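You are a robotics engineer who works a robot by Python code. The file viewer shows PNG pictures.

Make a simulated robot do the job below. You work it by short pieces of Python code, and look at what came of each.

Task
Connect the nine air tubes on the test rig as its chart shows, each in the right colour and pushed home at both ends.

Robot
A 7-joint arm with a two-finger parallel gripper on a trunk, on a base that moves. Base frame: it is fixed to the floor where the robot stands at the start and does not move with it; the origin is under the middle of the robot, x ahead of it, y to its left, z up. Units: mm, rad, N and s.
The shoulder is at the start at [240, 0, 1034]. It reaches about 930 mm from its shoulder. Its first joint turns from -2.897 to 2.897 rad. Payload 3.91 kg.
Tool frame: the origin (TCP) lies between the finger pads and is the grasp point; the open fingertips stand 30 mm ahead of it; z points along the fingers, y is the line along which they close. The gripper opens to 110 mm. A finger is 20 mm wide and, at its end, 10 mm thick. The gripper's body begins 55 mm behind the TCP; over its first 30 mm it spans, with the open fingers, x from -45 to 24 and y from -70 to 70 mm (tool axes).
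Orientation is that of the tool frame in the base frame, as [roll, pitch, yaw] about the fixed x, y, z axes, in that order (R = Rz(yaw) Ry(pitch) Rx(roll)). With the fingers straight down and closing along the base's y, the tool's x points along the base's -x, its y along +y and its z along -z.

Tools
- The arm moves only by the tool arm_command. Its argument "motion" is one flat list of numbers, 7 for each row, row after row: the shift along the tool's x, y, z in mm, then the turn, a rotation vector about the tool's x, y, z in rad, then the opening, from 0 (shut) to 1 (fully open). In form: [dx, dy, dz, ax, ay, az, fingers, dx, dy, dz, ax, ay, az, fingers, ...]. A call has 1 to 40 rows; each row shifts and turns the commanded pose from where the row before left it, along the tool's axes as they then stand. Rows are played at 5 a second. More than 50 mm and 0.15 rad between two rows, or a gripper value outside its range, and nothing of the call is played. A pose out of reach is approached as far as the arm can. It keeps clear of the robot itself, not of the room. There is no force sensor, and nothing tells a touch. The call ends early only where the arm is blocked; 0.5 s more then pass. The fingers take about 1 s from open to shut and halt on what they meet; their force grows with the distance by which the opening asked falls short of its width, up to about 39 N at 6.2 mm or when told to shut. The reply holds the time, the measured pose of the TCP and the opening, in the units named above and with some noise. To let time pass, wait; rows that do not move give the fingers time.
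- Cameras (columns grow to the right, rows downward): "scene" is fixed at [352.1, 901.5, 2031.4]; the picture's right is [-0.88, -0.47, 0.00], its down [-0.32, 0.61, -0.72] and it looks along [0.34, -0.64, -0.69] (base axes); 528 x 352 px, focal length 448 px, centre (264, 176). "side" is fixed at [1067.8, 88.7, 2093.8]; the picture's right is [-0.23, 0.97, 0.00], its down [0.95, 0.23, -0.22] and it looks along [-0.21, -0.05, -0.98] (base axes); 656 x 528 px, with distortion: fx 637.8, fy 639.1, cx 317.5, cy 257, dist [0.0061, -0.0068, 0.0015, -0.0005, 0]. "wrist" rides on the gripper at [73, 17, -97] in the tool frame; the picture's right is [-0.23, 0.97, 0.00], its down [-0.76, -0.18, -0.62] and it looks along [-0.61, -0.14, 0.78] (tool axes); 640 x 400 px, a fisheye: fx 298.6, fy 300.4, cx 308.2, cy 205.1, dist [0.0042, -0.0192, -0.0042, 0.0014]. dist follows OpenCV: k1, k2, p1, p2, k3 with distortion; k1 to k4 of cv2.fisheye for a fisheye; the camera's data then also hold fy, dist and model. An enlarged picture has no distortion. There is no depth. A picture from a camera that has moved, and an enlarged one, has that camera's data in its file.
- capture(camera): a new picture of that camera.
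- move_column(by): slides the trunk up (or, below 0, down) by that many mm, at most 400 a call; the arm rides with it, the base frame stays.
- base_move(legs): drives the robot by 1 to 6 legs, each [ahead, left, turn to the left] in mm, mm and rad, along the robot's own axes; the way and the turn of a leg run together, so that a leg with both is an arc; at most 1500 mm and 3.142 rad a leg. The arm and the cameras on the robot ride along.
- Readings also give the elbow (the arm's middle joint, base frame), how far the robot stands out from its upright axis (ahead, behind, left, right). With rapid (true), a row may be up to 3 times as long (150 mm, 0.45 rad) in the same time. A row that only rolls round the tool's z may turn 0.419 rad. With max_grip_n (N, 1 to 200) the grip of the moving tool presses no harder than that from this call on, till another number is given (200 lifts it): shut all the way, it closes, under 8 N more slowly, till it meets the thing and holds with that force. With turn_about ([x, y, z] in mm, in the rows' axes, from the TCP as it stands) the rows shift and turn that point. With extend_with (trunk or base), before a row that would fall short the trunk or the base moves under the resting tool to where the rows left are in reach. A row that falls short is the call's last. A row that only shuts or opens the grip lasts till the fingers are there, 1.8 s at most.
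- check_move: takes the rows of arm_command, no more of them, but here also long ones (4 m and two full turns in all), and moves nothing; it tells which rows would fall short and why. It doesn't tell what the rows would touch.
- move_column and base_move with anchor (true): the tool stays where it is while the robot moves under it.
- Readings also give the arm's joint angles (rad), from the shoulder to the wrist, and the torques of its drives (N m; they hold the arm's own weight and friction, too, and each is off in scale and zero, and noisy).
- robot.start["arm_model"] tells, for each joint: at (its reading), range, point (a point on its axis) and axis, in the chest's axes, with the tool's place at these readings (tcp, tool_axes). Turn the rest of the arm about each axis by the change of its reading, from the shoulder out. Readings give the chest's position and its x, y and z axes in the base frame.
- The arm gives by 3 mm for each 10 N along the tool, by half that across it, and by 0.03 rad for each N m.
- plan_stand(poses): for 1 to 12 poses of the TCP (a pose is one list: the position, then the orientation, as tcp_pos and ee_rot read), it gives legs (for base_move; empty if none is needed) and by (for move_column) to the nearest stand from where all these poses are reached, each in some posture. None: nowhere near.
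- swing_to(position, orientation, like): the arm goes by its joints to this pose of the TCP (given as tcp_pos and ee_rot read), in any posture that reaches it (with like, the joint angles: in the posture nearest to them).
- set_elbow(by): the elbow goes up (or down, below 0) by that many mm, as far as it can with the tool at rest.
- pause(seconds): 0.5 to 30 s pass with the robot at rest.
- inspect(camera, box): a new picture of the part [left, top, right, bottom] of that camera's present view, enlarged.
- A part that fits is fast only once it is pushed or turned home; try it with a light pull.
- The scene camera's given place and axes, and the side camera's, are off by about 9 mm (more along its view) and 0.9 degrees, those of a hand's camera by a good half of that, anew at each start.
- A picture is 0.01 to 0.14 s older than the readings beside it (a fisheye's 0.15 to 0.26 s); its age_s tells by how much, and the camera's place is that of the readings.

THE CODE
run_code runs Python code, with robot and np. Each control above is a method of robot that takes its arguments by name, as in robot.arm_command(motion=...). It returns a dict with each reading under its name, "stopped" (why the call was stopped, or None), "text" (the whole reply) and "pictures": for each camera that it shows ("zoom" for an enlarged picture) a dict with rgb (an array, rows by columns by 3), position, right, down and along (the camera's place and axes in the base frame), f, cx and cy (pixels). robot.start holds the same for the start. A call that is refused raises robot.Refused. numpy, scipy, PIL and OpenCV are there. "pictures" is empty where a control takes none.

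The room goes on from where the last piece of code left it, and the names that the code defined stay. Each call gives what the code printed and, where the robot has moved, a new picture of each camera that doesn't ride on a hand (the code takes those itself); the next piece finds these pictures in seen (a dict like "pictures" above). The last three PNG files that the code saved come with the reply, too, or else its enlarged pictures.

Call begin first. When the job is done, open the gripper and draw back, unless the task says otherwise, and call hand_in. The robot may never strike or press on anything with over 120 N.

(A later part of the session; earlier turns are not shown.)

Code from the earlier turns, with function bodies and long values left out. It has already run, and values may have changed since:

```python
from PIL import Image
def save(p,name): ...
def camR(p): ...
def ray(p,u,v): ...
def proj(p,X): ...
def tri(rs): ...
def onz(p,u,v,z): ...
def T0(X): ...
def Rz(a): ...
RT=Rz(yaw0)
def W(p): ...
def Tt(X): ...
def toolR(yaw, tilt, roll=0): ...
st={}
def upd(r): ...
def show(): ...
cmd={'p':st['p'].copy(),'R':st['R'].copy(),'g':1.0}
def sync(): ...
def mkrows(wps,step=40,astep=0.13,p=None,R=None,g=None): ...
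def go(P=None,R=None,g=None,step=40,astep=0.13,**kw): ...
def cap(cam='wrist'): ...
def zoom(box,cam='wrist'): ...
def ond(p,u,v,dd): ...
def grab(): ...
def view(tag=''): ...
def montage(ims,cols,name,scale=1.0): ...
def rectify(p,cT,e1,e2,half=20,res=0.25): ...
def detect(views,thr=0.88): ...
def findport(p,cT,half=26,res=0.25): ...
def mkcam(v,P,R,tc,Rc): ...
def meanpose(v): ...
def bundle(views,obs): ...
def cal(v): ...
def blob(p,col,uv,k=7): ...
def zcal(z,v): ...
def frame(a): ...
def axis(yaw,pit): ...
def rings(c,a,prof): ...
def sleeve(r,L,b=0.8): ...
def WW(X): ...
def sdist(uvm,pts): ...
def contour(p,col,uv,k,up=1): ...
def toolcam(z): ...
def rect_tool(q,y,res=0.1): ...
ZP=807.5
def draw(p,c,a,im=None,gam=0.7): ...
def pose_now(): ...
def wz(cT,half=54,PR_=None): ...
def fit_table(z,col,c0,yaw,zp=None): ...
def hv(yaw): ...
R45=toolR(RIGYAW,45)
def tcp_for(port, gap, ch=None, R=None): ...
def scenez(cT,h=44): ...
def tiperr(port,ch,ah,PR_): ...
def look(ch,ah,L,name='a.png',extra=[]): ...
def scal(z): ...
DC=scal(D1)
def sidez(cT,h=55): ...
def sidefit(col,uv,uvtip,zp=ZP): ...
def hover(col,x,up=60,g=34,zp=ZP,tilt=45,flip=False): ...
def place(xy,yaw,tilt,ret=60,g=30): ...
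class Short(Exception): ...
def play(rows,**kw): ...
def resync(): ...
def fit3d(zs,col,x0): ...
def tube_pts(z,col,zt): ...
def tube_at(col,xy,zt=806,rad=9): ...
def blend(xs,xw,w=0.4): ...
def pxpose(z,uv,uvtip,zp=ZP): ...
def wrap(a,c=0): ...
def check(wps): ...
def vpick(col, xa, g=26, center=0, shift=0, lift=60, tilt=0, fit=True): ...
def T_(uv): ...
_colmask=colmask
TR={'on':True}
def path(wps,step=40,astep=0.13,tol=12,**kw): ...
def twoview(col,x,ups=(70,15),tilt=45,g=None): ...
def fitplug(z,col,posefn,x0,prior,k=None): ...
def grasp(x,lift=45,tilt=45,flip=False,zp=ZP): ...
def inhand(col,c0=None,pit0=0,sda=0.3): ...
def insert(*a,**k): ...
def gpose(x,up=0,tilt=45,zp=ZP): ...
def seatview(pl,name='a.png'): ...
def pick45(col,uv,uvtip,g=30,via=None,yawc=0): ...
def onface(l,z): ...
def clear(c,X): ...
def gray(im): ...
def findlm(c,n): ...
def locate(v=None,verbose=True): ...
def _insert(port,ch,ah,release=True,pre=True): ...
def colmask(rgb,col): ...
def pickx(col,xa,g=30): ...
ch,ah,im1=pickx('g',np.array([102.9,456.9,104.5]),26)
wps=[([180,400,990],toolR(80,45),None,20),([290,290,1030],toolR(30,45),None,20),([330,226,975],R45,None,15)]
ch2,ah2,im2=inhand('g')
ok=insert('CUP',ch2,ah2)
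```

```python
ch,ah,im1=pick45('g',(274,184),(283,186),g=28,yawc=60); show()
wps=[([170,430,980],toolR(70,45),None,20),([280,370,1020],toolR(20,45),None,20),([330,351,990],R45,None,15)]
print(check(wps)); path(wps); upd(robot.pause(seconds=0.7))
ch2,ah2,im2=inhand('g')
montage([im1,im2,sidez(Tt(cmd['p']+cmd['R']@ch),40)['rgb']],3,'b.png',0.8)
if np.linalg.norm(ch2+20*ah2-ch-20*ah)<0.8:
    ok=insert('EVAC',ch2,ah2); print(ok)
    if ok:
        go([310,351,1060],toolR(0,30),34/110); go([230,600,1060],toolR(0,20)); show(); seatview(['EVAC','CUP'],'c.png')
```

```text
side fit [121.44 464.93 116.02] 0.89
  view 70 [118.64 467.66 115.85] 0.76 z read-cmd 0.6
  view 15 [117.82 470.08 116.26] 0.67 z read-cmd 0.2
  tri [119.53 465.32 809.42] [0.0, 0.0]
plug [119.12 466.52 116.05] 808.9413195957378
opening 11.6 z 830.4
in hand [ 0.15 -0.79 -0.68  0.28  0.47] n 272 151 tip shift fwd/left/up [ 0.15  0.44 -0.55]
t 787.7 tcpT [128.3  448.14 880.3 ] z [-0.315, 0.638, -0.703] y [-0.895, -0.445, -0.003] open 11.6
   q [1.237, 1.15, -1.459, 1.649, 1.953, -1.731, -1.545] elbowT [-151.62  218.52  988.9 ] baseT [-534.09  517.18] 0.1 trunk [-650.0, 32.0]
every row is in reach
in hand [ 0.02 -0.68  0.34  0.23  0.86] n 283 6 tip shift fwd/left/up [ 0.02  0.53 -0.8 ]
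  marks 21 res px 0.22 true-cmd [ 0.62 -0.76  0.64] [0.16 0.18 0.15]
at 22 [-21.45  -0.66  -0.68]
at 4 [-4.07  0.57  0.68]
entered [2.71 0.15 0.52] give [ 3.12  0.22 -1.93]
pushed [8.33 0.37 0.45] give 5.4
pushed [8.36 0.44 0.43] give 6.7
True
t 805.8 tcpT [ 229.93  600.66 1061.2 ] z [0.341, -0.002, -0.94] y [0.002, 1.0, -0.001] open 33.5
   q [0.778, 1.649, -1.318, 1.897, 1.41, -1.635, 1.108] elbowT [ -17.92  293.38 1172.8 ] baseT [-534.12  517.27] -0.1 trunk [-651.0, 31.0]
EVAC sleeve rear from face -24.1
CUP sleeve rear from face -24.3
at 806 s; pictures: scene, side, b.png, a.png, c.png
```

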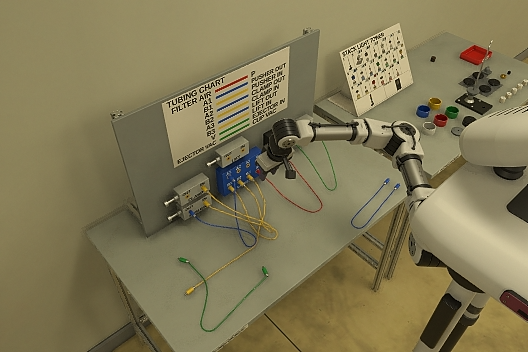

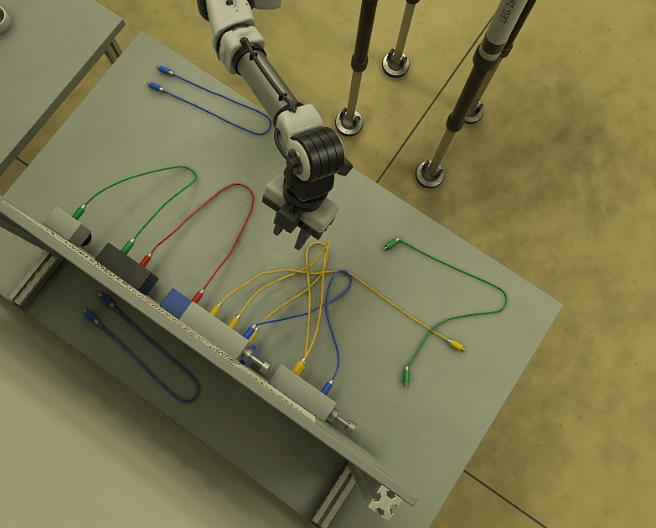

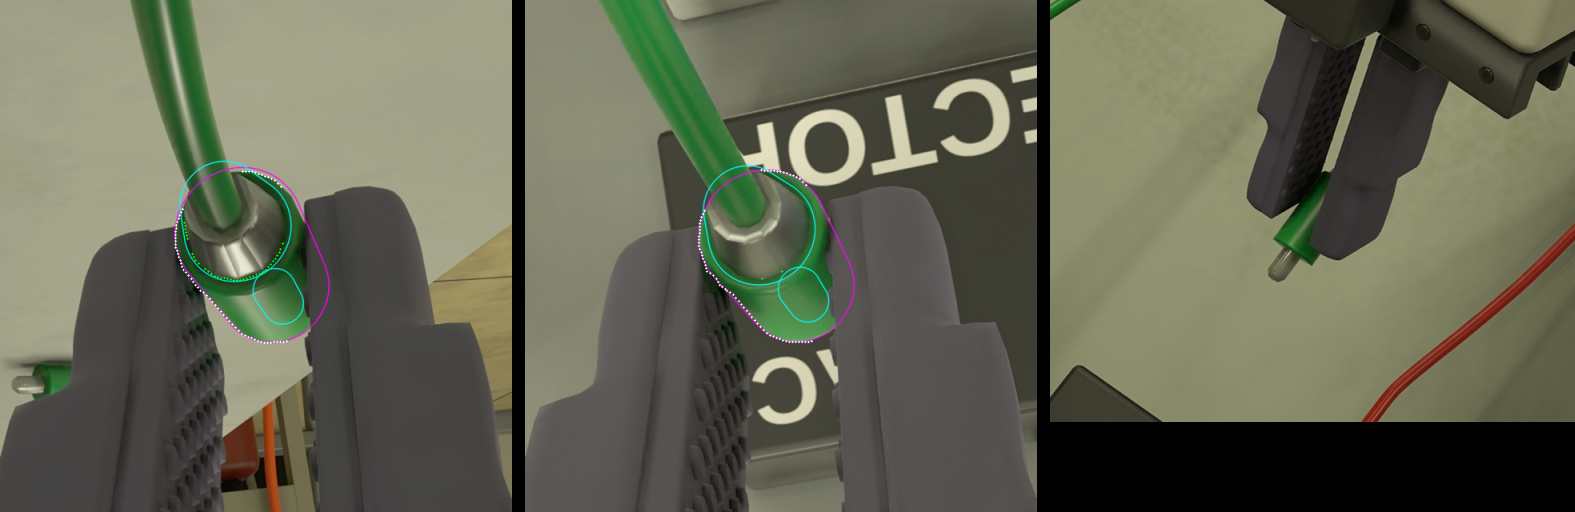

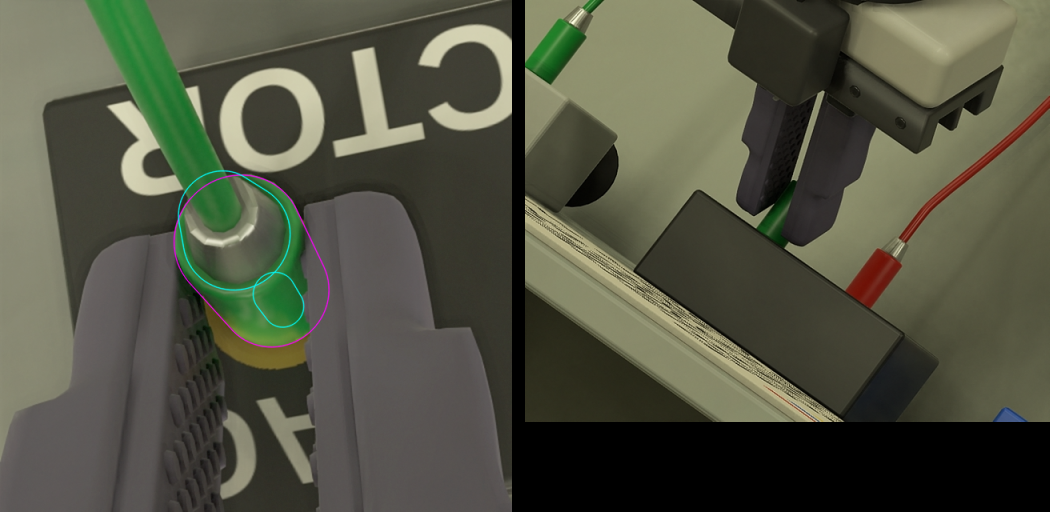

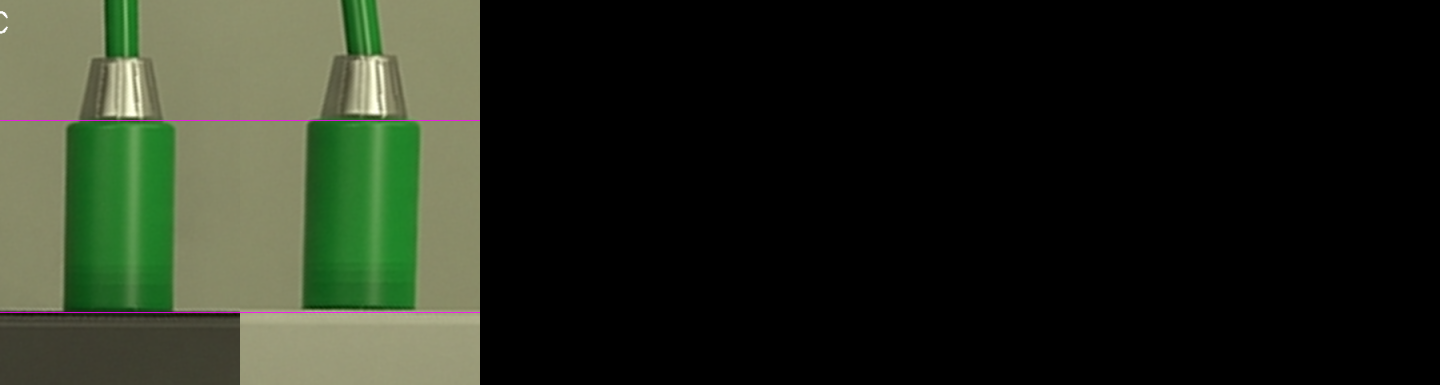

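```python
ch,ah,im1=pick45('g',(406,377),(406,386),g=28,yawc=0); show()
wps=[([240,930,1050],toolR(20,45),None,20),([130,850,1220],toolR(0,50),None,20),([90,640,1230],toolR(0,50),None,20),([170,500,1080],toolR(0,45),None,20),([325,490,950],R45,None,15)]
print(check(wps)); path(wps); upd(robot.pause(seconds=0.7)); show()
ch2,ah2,im2=inhand('g')
montage([im1,im2,sidez(Tt(cmd['p']+cmd['R']@ch),40)['rgb']],3,'b.png',0.8)
```

```text
side fit [297.13 913.03  28.58] 0.97
  view 70 [297.27 916.84  28.61] 0.76 z read-cmd 0.9
  view 15 [295.93 915.6   27.38] 0.62 z read-cmd 1.3
  tri [299.01 917.26 806.12] [0.3, 0.3]
plug [298.32 916.63  27.99] 806.4631467563638
opening 11.2 z 829.7
in hand [ 0.07  0.32 -2.06  0.04  0.35] n 247 168 tip shift fwd/left/up [0.06 0.16 1.04]
t 816.1 tcpT [280.98 906.99 879.5 ] z [0.623, 0.334, -0.707] y [-0.472, 0.881, 0.0] open 11.2
   q [0.183, 1.382, -1.662, 1.562, 0.686, -1.049, 1.129] elbowT [  56.26  489.97 1064.3 ] baseT [-534.09  517.18] 0.1 trunk [-651.0, 31.0]
every row is in reach
t 829.1 tcpT [324.95 489.13 952.1 ] z [0.707, 0.006, -0.707] y [-0.006, 1.0, 0.003] open 11.2
   q [1.016, 1.377, -1.532, 1.887, 0.778, -1.168, 0.962] elbowT [ -77.65  239.62 1070.  ] baseT [-534.09  517.18] 0.1 trunk [-651.0, 31.0]
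in hand [ 0.22  0.26 -1.69 -0.07  1.21] n 296 143 tip shift fwd/left/up [0.21 0.35 0.85]
at 831 s; pictures: scene, side, b.png
```

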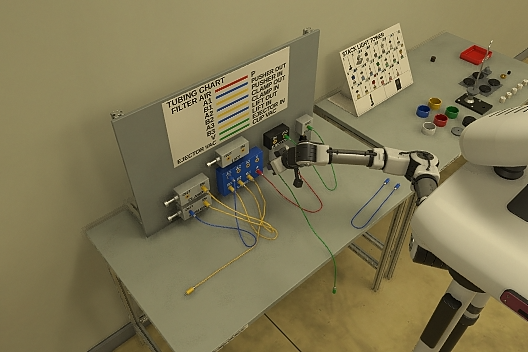

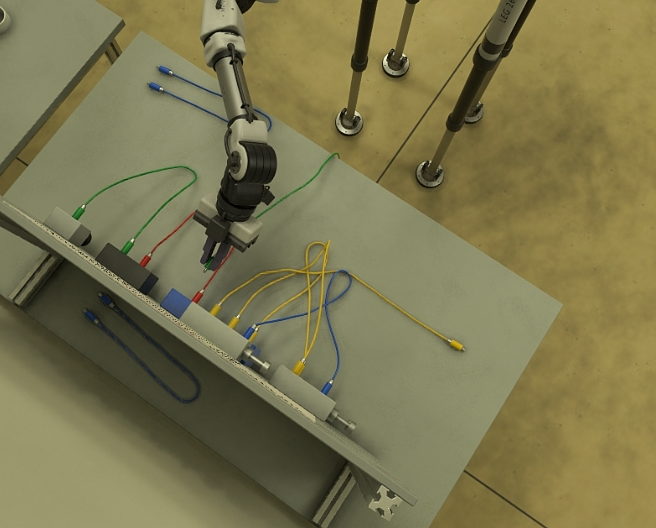

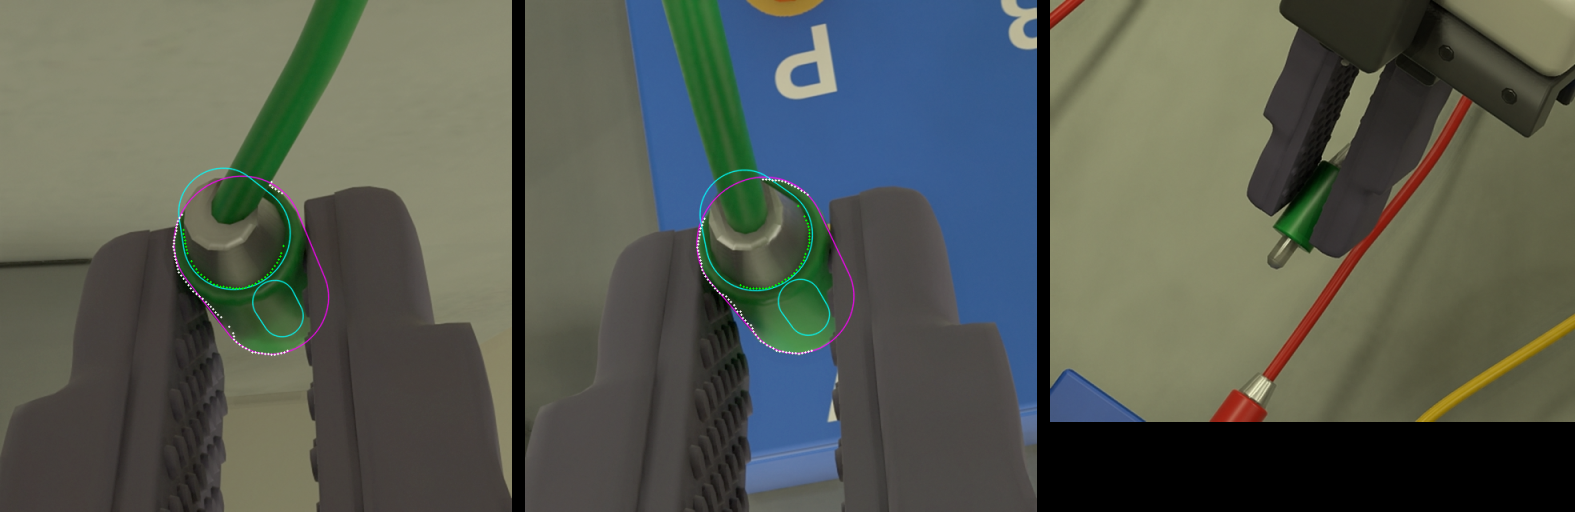

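```python
wps=[([230,520,1100],toolR(0,45),None,15),([90,540,1250],toolR(0,35),None,15),([40,545,1340],toolR(0,30),None,10),([40,545,1450],toolR(0,30),None,8)]
print(check(wps))
for w in wps[:3]: path([w]); show()
upd(robot.pause(seconds=0.7)); save(zoom([280,170,400,320],'scene'),'a.png')
```

```text
would fall short: row 4 (row 4: joint 2, 6 at its end (1 is at the shoulder); short by 30.0 mm and 0.0 rad; no clear posture reaches the last pose from here; it does with the base -71.0 mm ahead and 71.0 to the left; it does with the tool turned by [-0.209, 0.087, -0.14] rad about the base axes; with extend_with the robot looks for a place from which the rows are in reach)
t 835.5 tcpT [ 230.92  519.35 1102.9 ] z [0.708, 0.0, -0.707] y [0.0, 1.0, 0.001] open 11.2
   q [1.073, 1.566, -1.262, 2.176, 1.049, -1.454, 1.075] elbowT [ -93.39  221.53 1151.8 ] baseT [-534.12  517.27] 0.1 trunk [-651.0, 31.0]
t 838.9 tcpT [  90.2   538.91 1250.6 ] z [0.571, 0.005, -0.821] y [-0.006, 1.0, 0.001] open 11.2
   q [1.127, 1.873, -0.801, 2.19, 1.71, -1.749, 1.162] elbowT [-125.95  228.66 1265.7 ] baseT [-534.09  517.18] 0.1 trunk [-649.0, 33.0]
t 841.5 tcpT [  39.39  543.6  1340.9 ] z [0.503, -0.005, -0.864] y [0.006, 1.0, -0.002] open 11.2
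   q [1.105, 2.025, -0.618, 1.998, 1.948, -1.92, 1.159] elbowT [-137.33  250.32 1318.1 ] baseT [-534.12  517.27] 0.1 trunk [-649.0, 33.0]
at 843 s; pictures: scene, side, a.png
```

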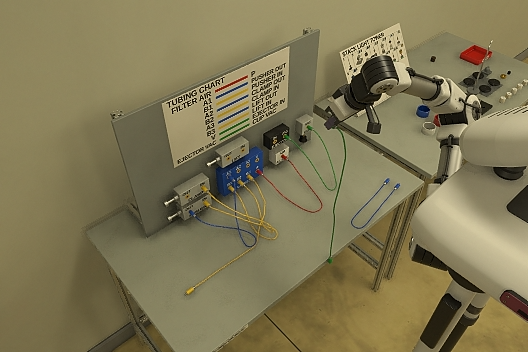

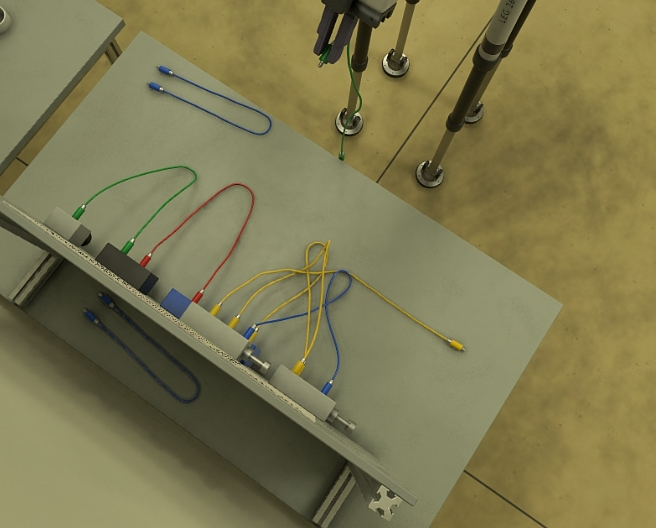

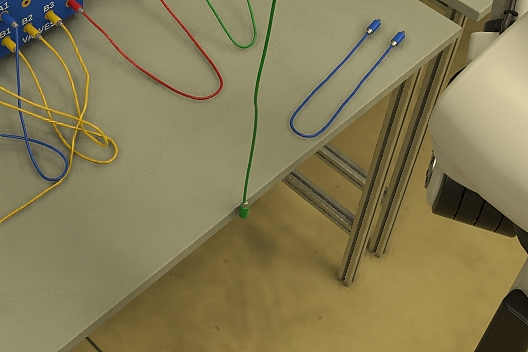

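```python
wps=[([45,548,1405],toolR(0,48),None,8),([110,600,1420],toolR(0,55),None,12),([125,790,1420],toolR(0,60),None,15)]
print(check(wps)); path(wps); upd(robot.pause(seconds=2)); show()
X,e=None,None
save(zoom([200,100,400,340],'scene'),'a.png')
```

```text
every row is in reach
t 852.8 tcpT [ 124.86  790.01 1421.9 ] z [0.864, 0.005, -0.504] y [-0.004, 1.0, 0.004] open 11.2
   q [0.269, 2.166, -0.953, 1.681, 1.162, -1.948, 1.285] elbowT [ -13.42  471.93 1354.8 ] baseT [-534.09  517.18] 0.1 trunk [-649.0, 33.0]
at 853 s; pictures: scene, side, a.png
```

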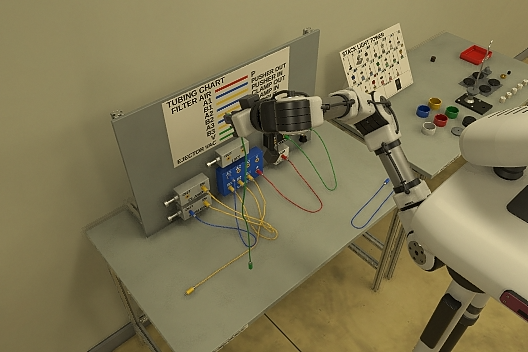

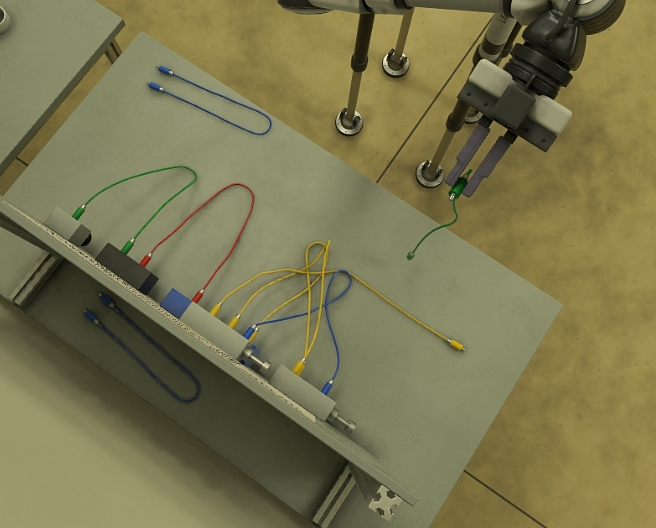

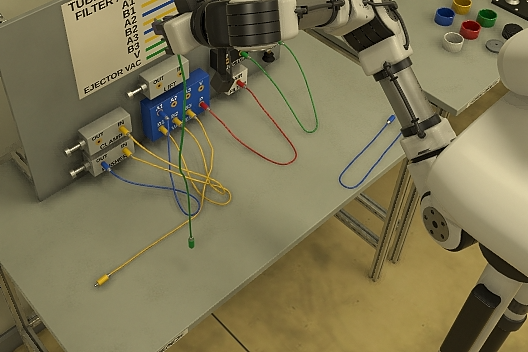

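```python
wps=[([122,790,1385],toolR(0,55),None,8),([120,680,1345],toolR(0,50),None,12),([140,520,1230],R45,None,15),([220,410,1080],R45,None,15),([330,401,990],R45,None,15)]
print(check(wps)); path(wps); upd(robot.pause(seconds=0.7)); show()
ch2,ah2,im2=inhand('g')
montage([im2,sidez(Tt(cmd['p']+cmd['R']@ch),40)['rgb']],2,'b.png',0.8)
if np.linalg.norm(ch2+20*ah2-ch-20*ah)<0.8:
    ok=insert('EIN',ch2,ah2); print(ok)
    if ok:
        go([310,401,1060],toolR(0,30),34/110); go([200,250,1060],toolR(0,20)); show(); seatview(['EIN','EVAC'],'c.png')
```

```text
every row is in reach
t 865.1 tcpT [329.43 402.41 991.  ] z [0.708, 0.002, -0.707] y [-0.001, 1.0, 0.002] open 11.2
   q [1.133, 1.307, -1.356, 1.829, 0.895, -1.204, 0.667] elbowT [-117.51  219.6  1047.  ] baseT [-534.09  517.18] 0.1 trunk [-649.0, 33.0]
in hand [ 0.16  0.39 -2.24 -0.11  0.82] n 293 123 tip shift fwd/left/up [0.15 0.17 1.17]
  marks 21 res px 0.24 true-cmd [-0.67  0.66  0.33] [-0.12  0.03  0.04]
at 22 [-22.68   0.57  -0.88]
at 4 [-4.9   0.27  0.5 ]
entered [4.15 0.15 0.2 ] give [ 1.74 -0.82 -1.09]
pushed [10.17  0.2   0.03] give 3.6
pushed [10.19  0.2   0.01] give 5.0
pushed [10.21  0.2  -0.02] give 6.4
True
t 879.9 tcpT [ 200.45  251.31 1061.5 ] z [0.347, -0.001, -0.938] y [-0.002, 1.0, -0.001] open 33.7
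   q [1.384, 1.482, -1.178, 1.744, 1.431, -1.637, 0.312] elbowT [-194.14  173.77 1112.9 ] baseT [-534.09  517.18] 0.1 trunk [-649.0, 33.0]
EIN sleeve rear from face -24.1
EVAC sleeve rear from face -24.1
at 880 s; pictures: scene, side, b.png, a.png, c.png
```

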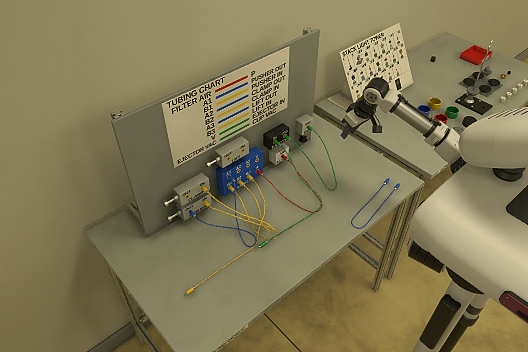

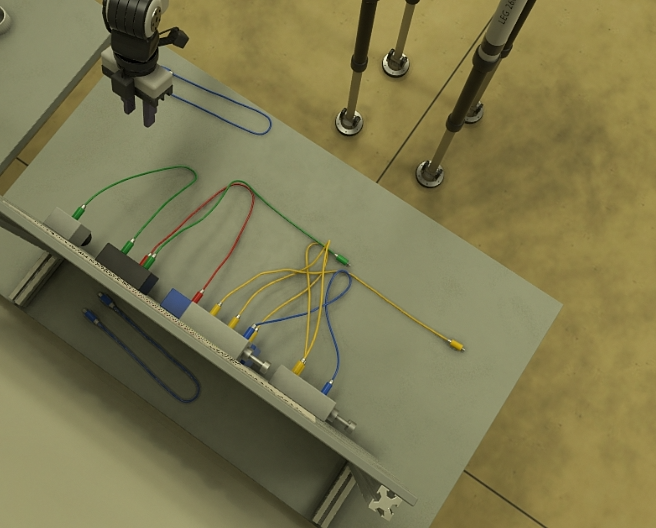

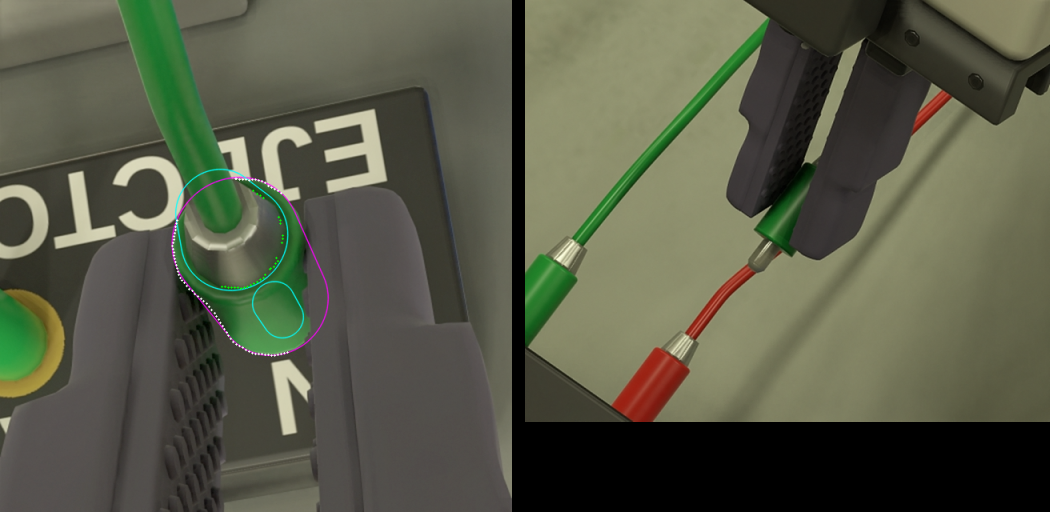

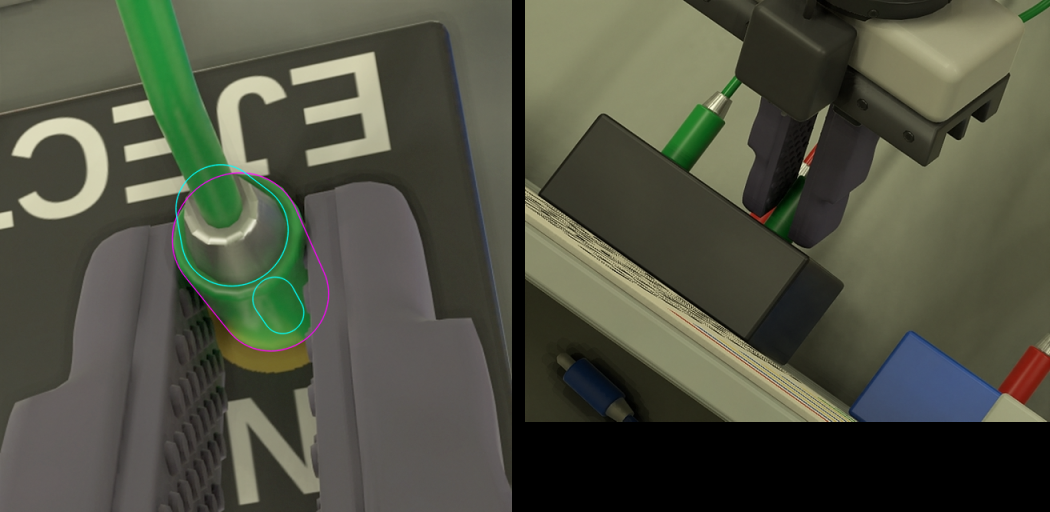

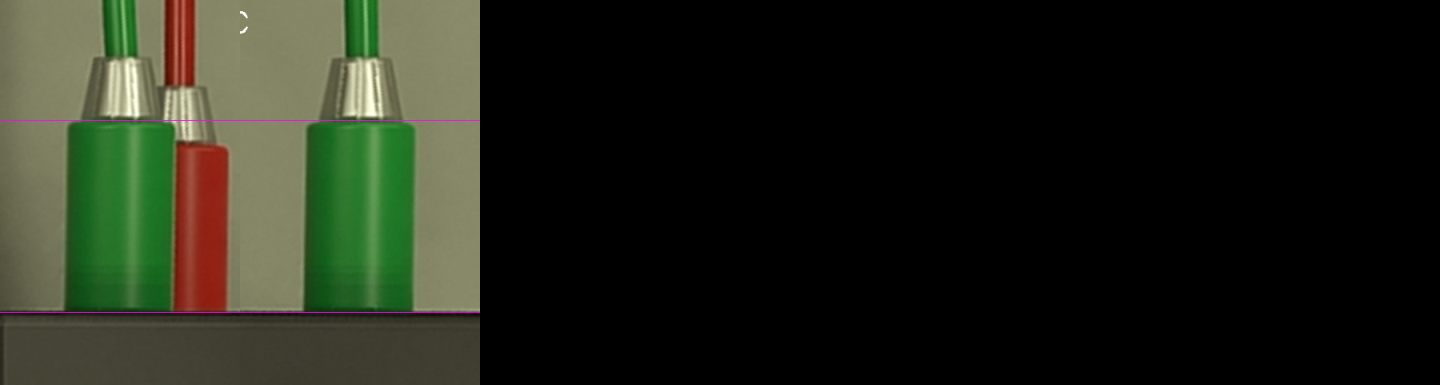

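```python
save(zoom([280,215,390,303],'side'),'a.png'); save(zoom([225,205,313,264],'scene'),'b.png')
```

```text
at 880 s; pictures: a.png, b.png
```

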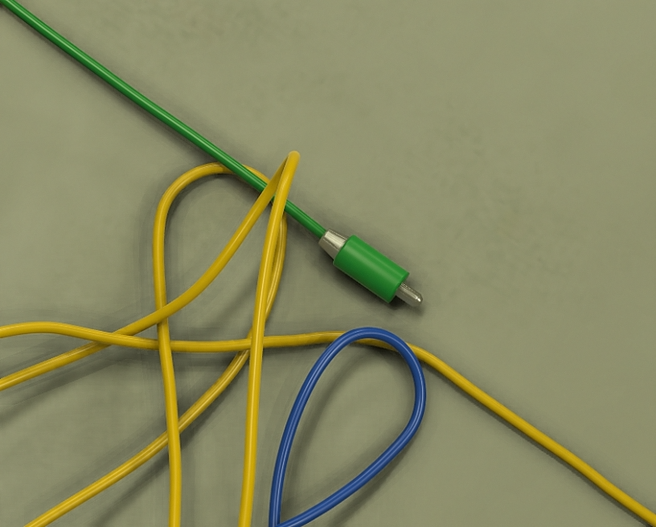

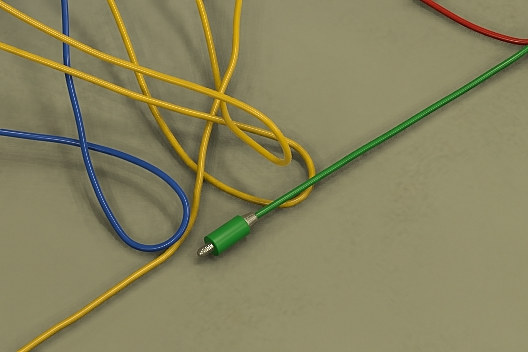

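```python
c=Tt(onz(DC,296,230,806)); xt=tube_at('g',c,806,rad=8); print(xt)
xt[2]=wrap(xt[2],90) if abs(wrap(xt[2]-90))<90 else wrap(xt[2]+180,90); print(xt)
go(gpose(xt,150,0),toolR(xt[2],0),20/110); go(gpose(xt,40,0)); p1=cap()
grasp(xt,lift=12,tilt=0,zp=ZP+0.5)
path([([85,555,848],toolR(xt[2]+10,0),None,6),([70,540,834],None,None,5)]); go(g=20/110); go([70,540,930],step=20); go([150,330,1040],toolR(70,20)); show()
save(zoom([260,170,420,300],'side'),'a.png'); save(p1,'b.png')
```

```text
[169.67 561.13  87.46]
[169.67 561.13  87.46]
opening 2.3 z 831.4
t 898.1 tcpT [ 148.19  328.78 1042.5 ] z [0.114, 0.324, -0.939] y [-0.941, 0.338, 0.002] open 20.5
   q [1.408, 1.482, -1.244, 1.794, 1.819, -1.67, -0.794] elbowT [-207.05  168.89 1118.1 ] baseT [-534.09  517.18] 0.1 trunk [-649.0, 33.0]
at 898 s; pictures: scene, side, a.png, b.png
```

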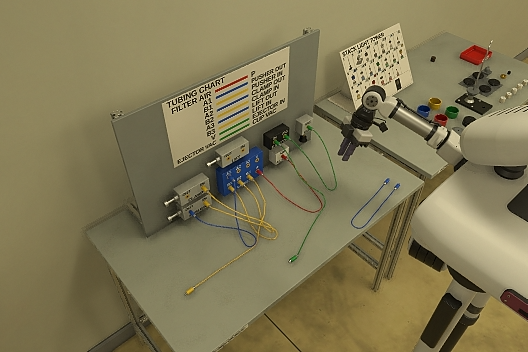

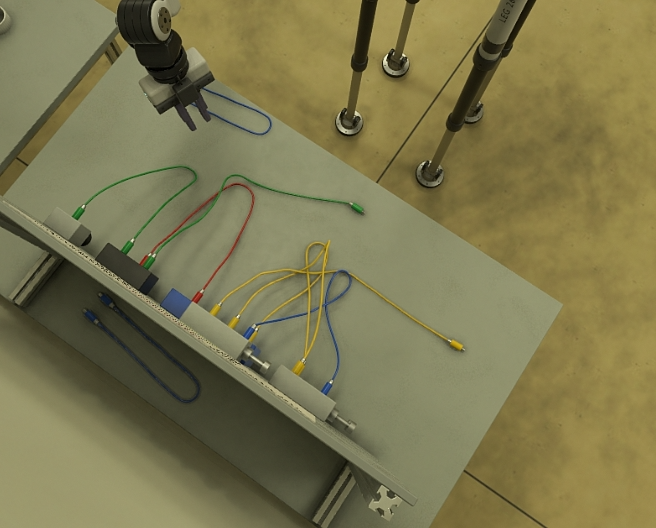

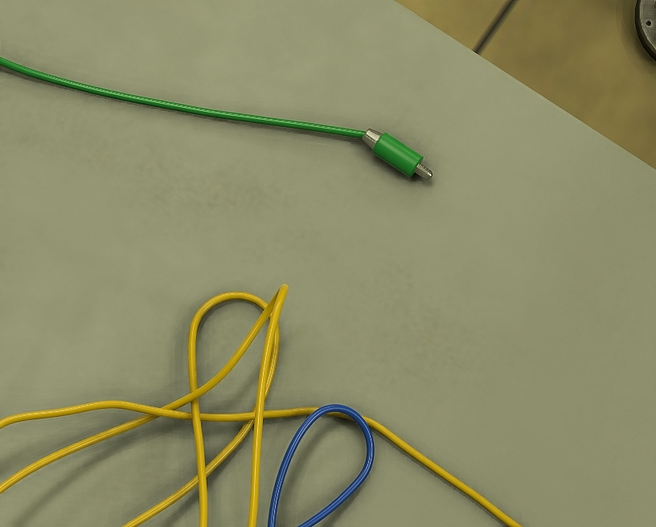

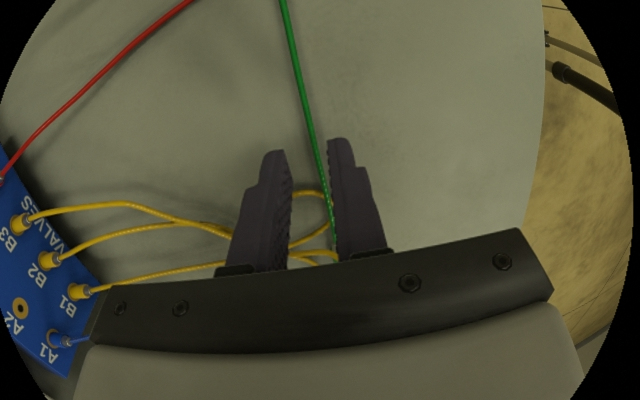

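```python
ch,ah,im1=pick45('g',(357,208),(365,213),g=28,yawc=60); show()
wps=[([130,580,990],toolR(60,45),None,20),([260,500,1010],toolR(10,45),None,20),([328,490,950],R45,None,15)]
print(check(wps)); path(wps); upd(robot.pause(seconds=0.7))
ch2,ah2,im2=inhand('g')
montage([im1,im2,sidez(Tt(cmd['p']+cmd['R']@ch),40)['rgb']],3,'b.png',0.8)
if np.linalg.norm(ch2+20*ah2-ch-20*ah)<0.8:
    ok=insert('V',ch2,ah2); print(ok)
    if ok:
        go([310,490,1050],toolR(0,30),34/110); go([230,720,1060],toolR(0,20)); show(); seatview(['V','EIN'],'c.png')
```

```text
side fit [ 64.85 639.22  89.96] 0.91
  view 70 [ 62.98 642.96  89.88] 0.76 z read-cmd -0.0
  view 15 [ 63.16 646.73  89.49] 0.67 z read-cmd -0.1
  tri [ 62.54 639.35 810.29] [0.1, 0.1]
plug [ 62.63 641.2   89.69] 809.5918535544126
opening 11.3 z 831.2
in hand [ 0.16 -1.33 -1.82  0.18  0.44] n 289 88 tip shift fwd/left/up [ 0.15  0.33 -0.69]
t 907.9 tcpT [ 62.7 622.2 881.3] z [0.004, 0.705, -0.709] y [-1.0, 0.004, -0.001] open 11.3
   q [1.344, 1.012, -1.648, 2.246, 1.585, -1.25, -0.721] elbowT [-192.11  232.56  941.9 ] baseT [-534.09  517.18] 0.1 trunk [-649.0, 33.0]
every row is in reach
in hand [ 0.15 -1.76 -3.43  0.29  1.55] n 290 105 tip shift fwd/left/up [ 0.12  0.83 -0.56]
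  marks 17 res px 0.24 true-cmd [-0.07  0.87  1.65] [ 0.1  -0.19 -0.02]
at 22 [-21.99   0.83   0.58]
at 4 [-4.79 -0.46  0.09]
entered [ 2.93  0.47 -0.13] give [ 2.88 -0.92 -1.86]
pushed [ 8.72  0.95 -0.24] give 4.9
pushed [ 8.74  0.93 -0.4 ] give 6.2
pushed [ 8.78  0.94 -0.57] give 7.6
True
t 927.9 tcpT [ 229.57  719.43 1061.5 ] z [0.341, -0.0, -0.94] y [-0.003, 1.0, -0.001] open 34.0
   q [0.456, 1.569, -1.295, 1.773, 1.283, -1.744, 1.25] elbowT [  40.06  392.14 1155.9 ] baseT [-534.09  517.18] -0.1 trunk [-649.0, 33.0]
V sleeve rear from face -24.3
EIN sleeve rear from face -24.2
at 928 s; pictures: scene, side, b.png, a.png, c.png
```

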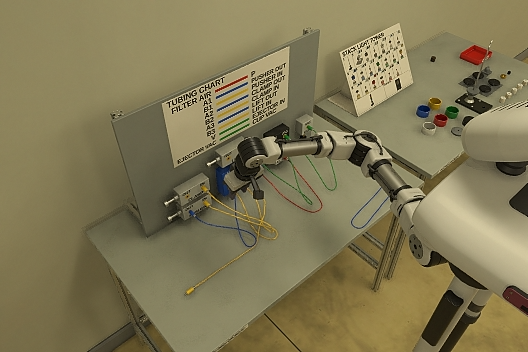

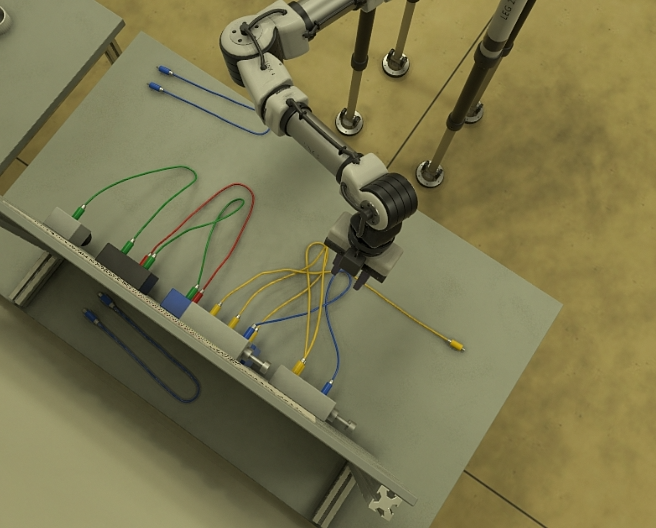

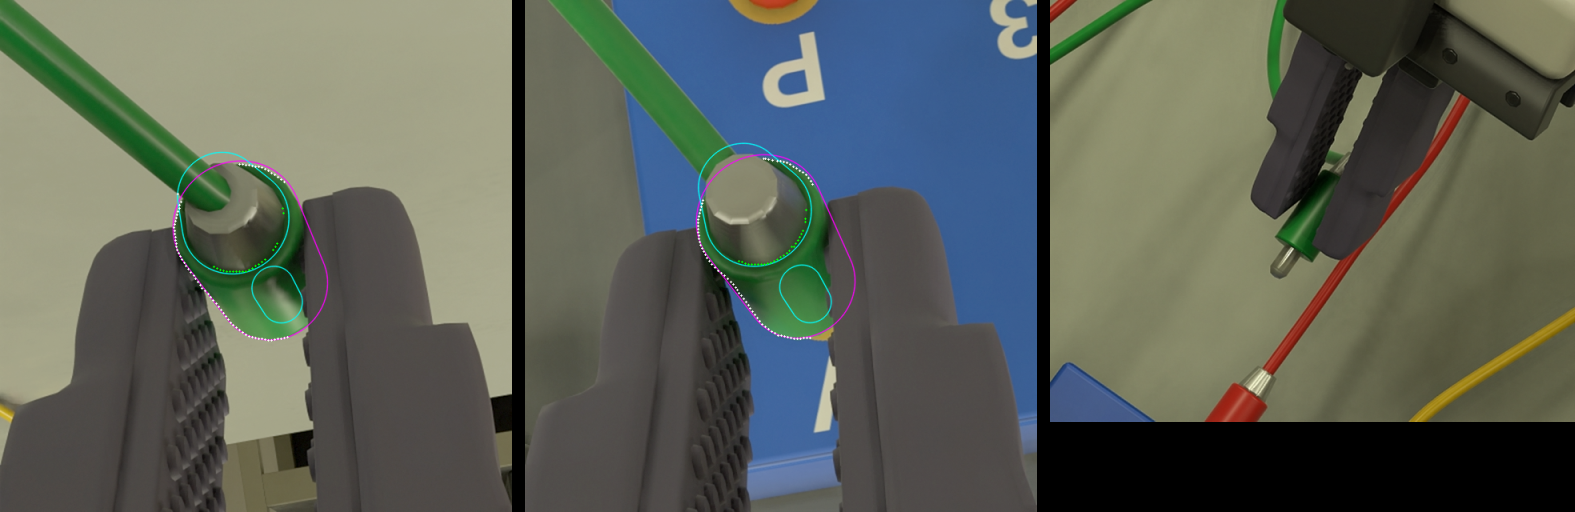

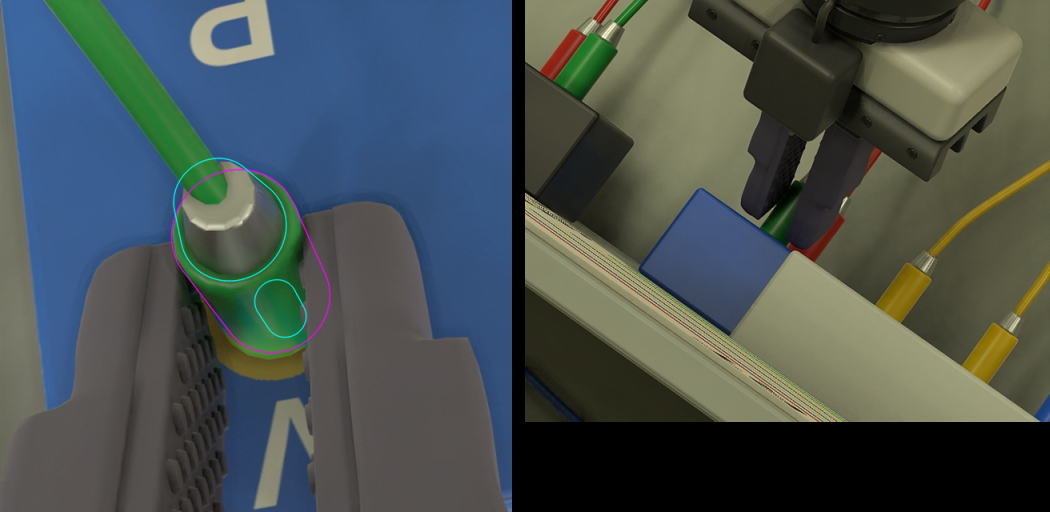

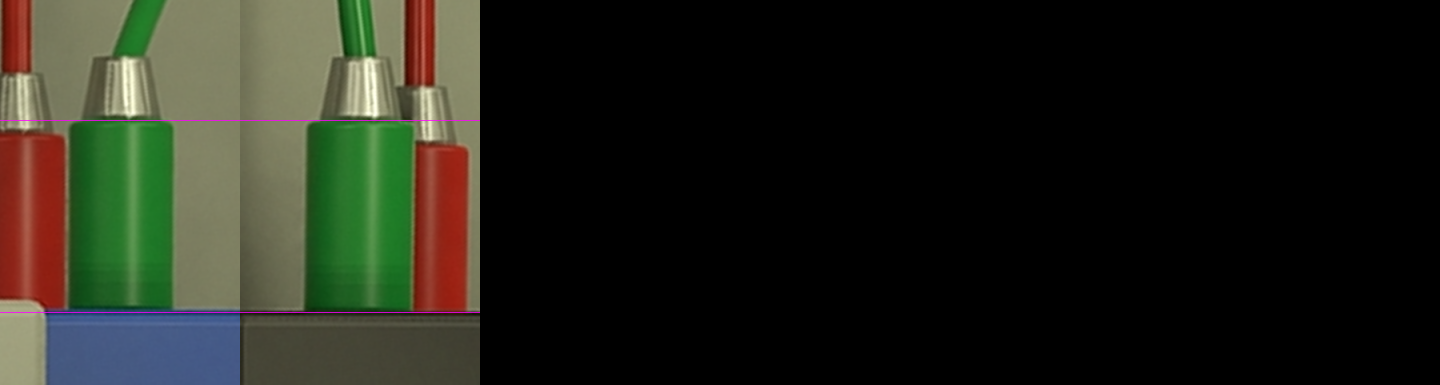

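```python
def twoview(col,x,ups=(70,15),tilt=45,g=None):
    rs=[];xs=[];ims=[]
    go(gpose(x,ups[0],tilt),toolR(x[2],tilt),None if g is None else g/110,step=20)
    TR['on']=False
    try:
        for up in ups:
            go(gpose(x,up,tilt),step=20); upd(robot.pause(seconds=0.5))
            z=wz([x[0],x[1],ZP],PR_=(cmd['p']+[0,0,1.1],cmd['R'])); x1,q,im=fit_table(z,col,x[:2],x[2]); xs.append(x1); ims.append(im)
            d=W([x1[0],x1[1],ZP])-z['position']; rs.append((z['position'],d/np.linalg.norm(d))); print('  view',up,x1,round(q,2),'z read-cmd',round(st['p'][2]-cmd['p'][2],1))
    finally: TR['on']=True
    X,e=tri(rs); X=Tt(X); print('  tri',X,e)
    zp=ZP+0.65*np.clip(X[2]-ZP,-3,4); o,d=rs[-1]; Y=Tt(o+d*(zp-o[2])/d[2])
    return np.r_[Y[:2],np.mean([k[2] for k in xs])],zp-0.6,np.hstack(ims)
ch,ah,im1=pick45('b',(156,87),(148,83),g=28,yawc=-60,via=[([200,400,1060],toolR(-40,30))]); show()
wps=[([130,140,960],toolR(-70,45),None,18),([220,270,1090],toolR(-30,45),None,18),([270,450,1080],R45,None,18),([310,578,1010],R45,None,15),([328,578,955],R45,None,15)]
print(check(wps)); path(wps); upd(robot.pause(seconds=0.7)); show()
P,R=pose_now(); cT=Tt(P+R@ch); im2=draw(wz(cT),cT,RT.T@R@ah)
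montage([im1,im2,sidez(cT,40)['rgb']],3,'b.png',0.8)
```

```text
side fit [ 87.44 120.55 -81.82] 0.58
  view 70 [ 86.47 119.65 -81.41] 0.64 z read-cmd 1.1
  view 15 [ 86.21 121.07 -81.98] 0.5 z read-cmd 1.7
  tri [ 86.39 118.19 806.36] [0.1, 0.1]
plug [ 86.26 119.2  -81.69] 806.1566533942105
opening 11.3 z 830.7
in hand [ 0.25  0.85  0.87 -0.02  0.09] n 267 145 tip shift fwd/left/up [0.24 0.02 0.55]
t 939.8 tcpT [ 82.6  140.45 879.4 ] z [0.107, -0.701, -0.705] y [0.989, 0.148, 0.002] open 11.3
   q [1.616, 1.386, -1.803, 2.002, 0.548, -1.676, 1.864] elbowT [-275.81  168.14 1080.8 ] baseT [-534.09  517.18] 0.1 trunk [-668.0, 15.0]
every row is in reach
t 950.2 tcpT [328.6  578.13 956.2 ] z [0.707, -0.001, -0.707] y [-0.002, 1.0, -0.004] open 11.2
   q [0.822, 1.461, -1.607, 1.862, 0.74, -1.21, 1.182] elbowT [ -26.51  284.81 1104.6 ] baseT [-534.09  517.18] 0.1 trunk [-663.0, 20.0]
at 950 s; pictures: scene, side, b.png
```

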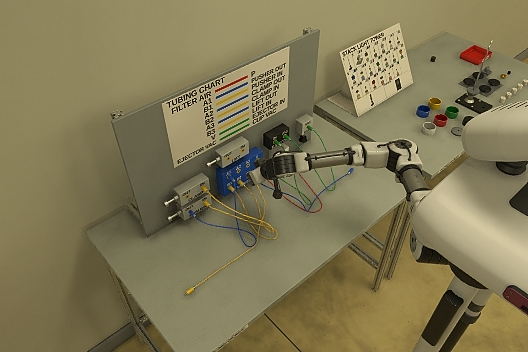

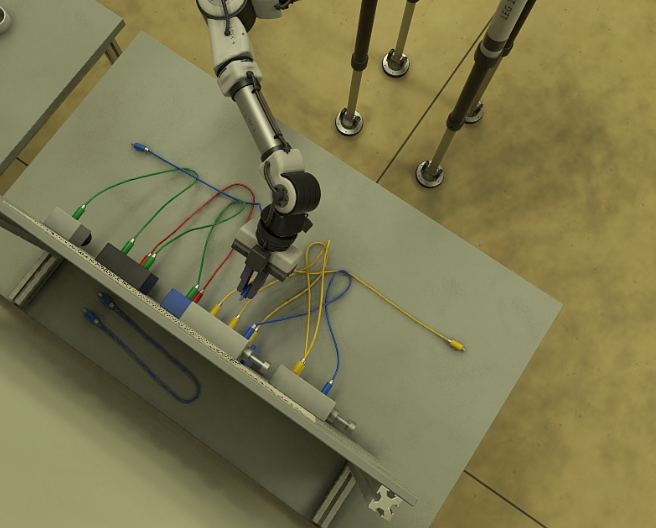

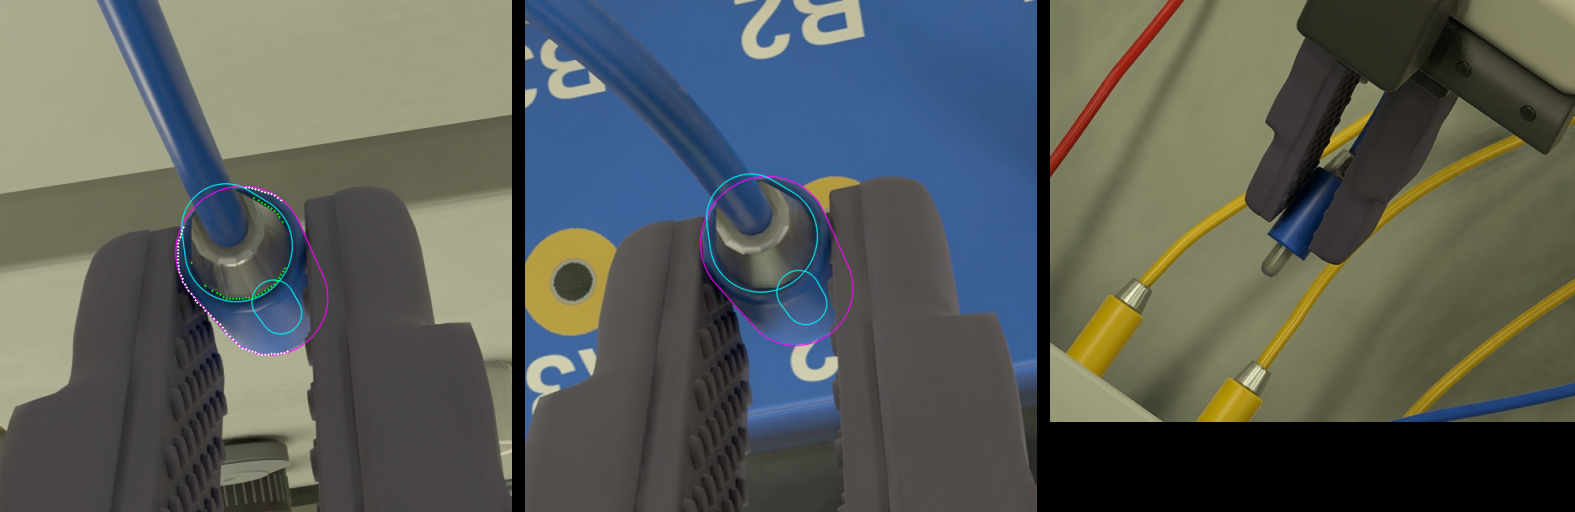

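```python
ok=insert('A2',ch,ah); print(ok)
if ok:
    go([310,578,1050],toolR(0,30),34/110); go([230,720,1060],toolR(0,20)); show(); seatview(['A2','A1'],'c.png')
    save(zoom([90,110,290,290],'side'),'b.png')
```

```text
marks 18 res px 0.26 true-cmd [ 0.86 -0.42  2.61] [ 0.17 -0.07 -0.07]
at 22 [-21.12  -0.47   1.46]
at 4 [-4.71 -0.15 -0.07]
entered [3.4  0.55 0.21] give [ 2.55 -0.06 -2.91]
pushed [9.27 0.52 0.16] give 4.6
pushed [9.29 0.52 0.13] give 6.0
pushed [9.3  0.52 0.11] give 7.4
True
t 964.3 tcpT [ 230.49  718.71 1060.7 ] z [0.344, -0.0, -0.939] y [0.005, 1.0, 0.001] open 33.2
   q [0.471, 1.576, -1.34, 1.787, 1.285, -1.7, 1.269] elbowT [  41.4   389.23 1171.1 ] baseT [-534.12  517.27] -0.1 trunk [-665.0, 18.0]
A2 sleeve rear from face -24.3
A1 sleeve rear from face -24.3
at 964 s; pictures: scene, side, a.png, c.png, b.png
```

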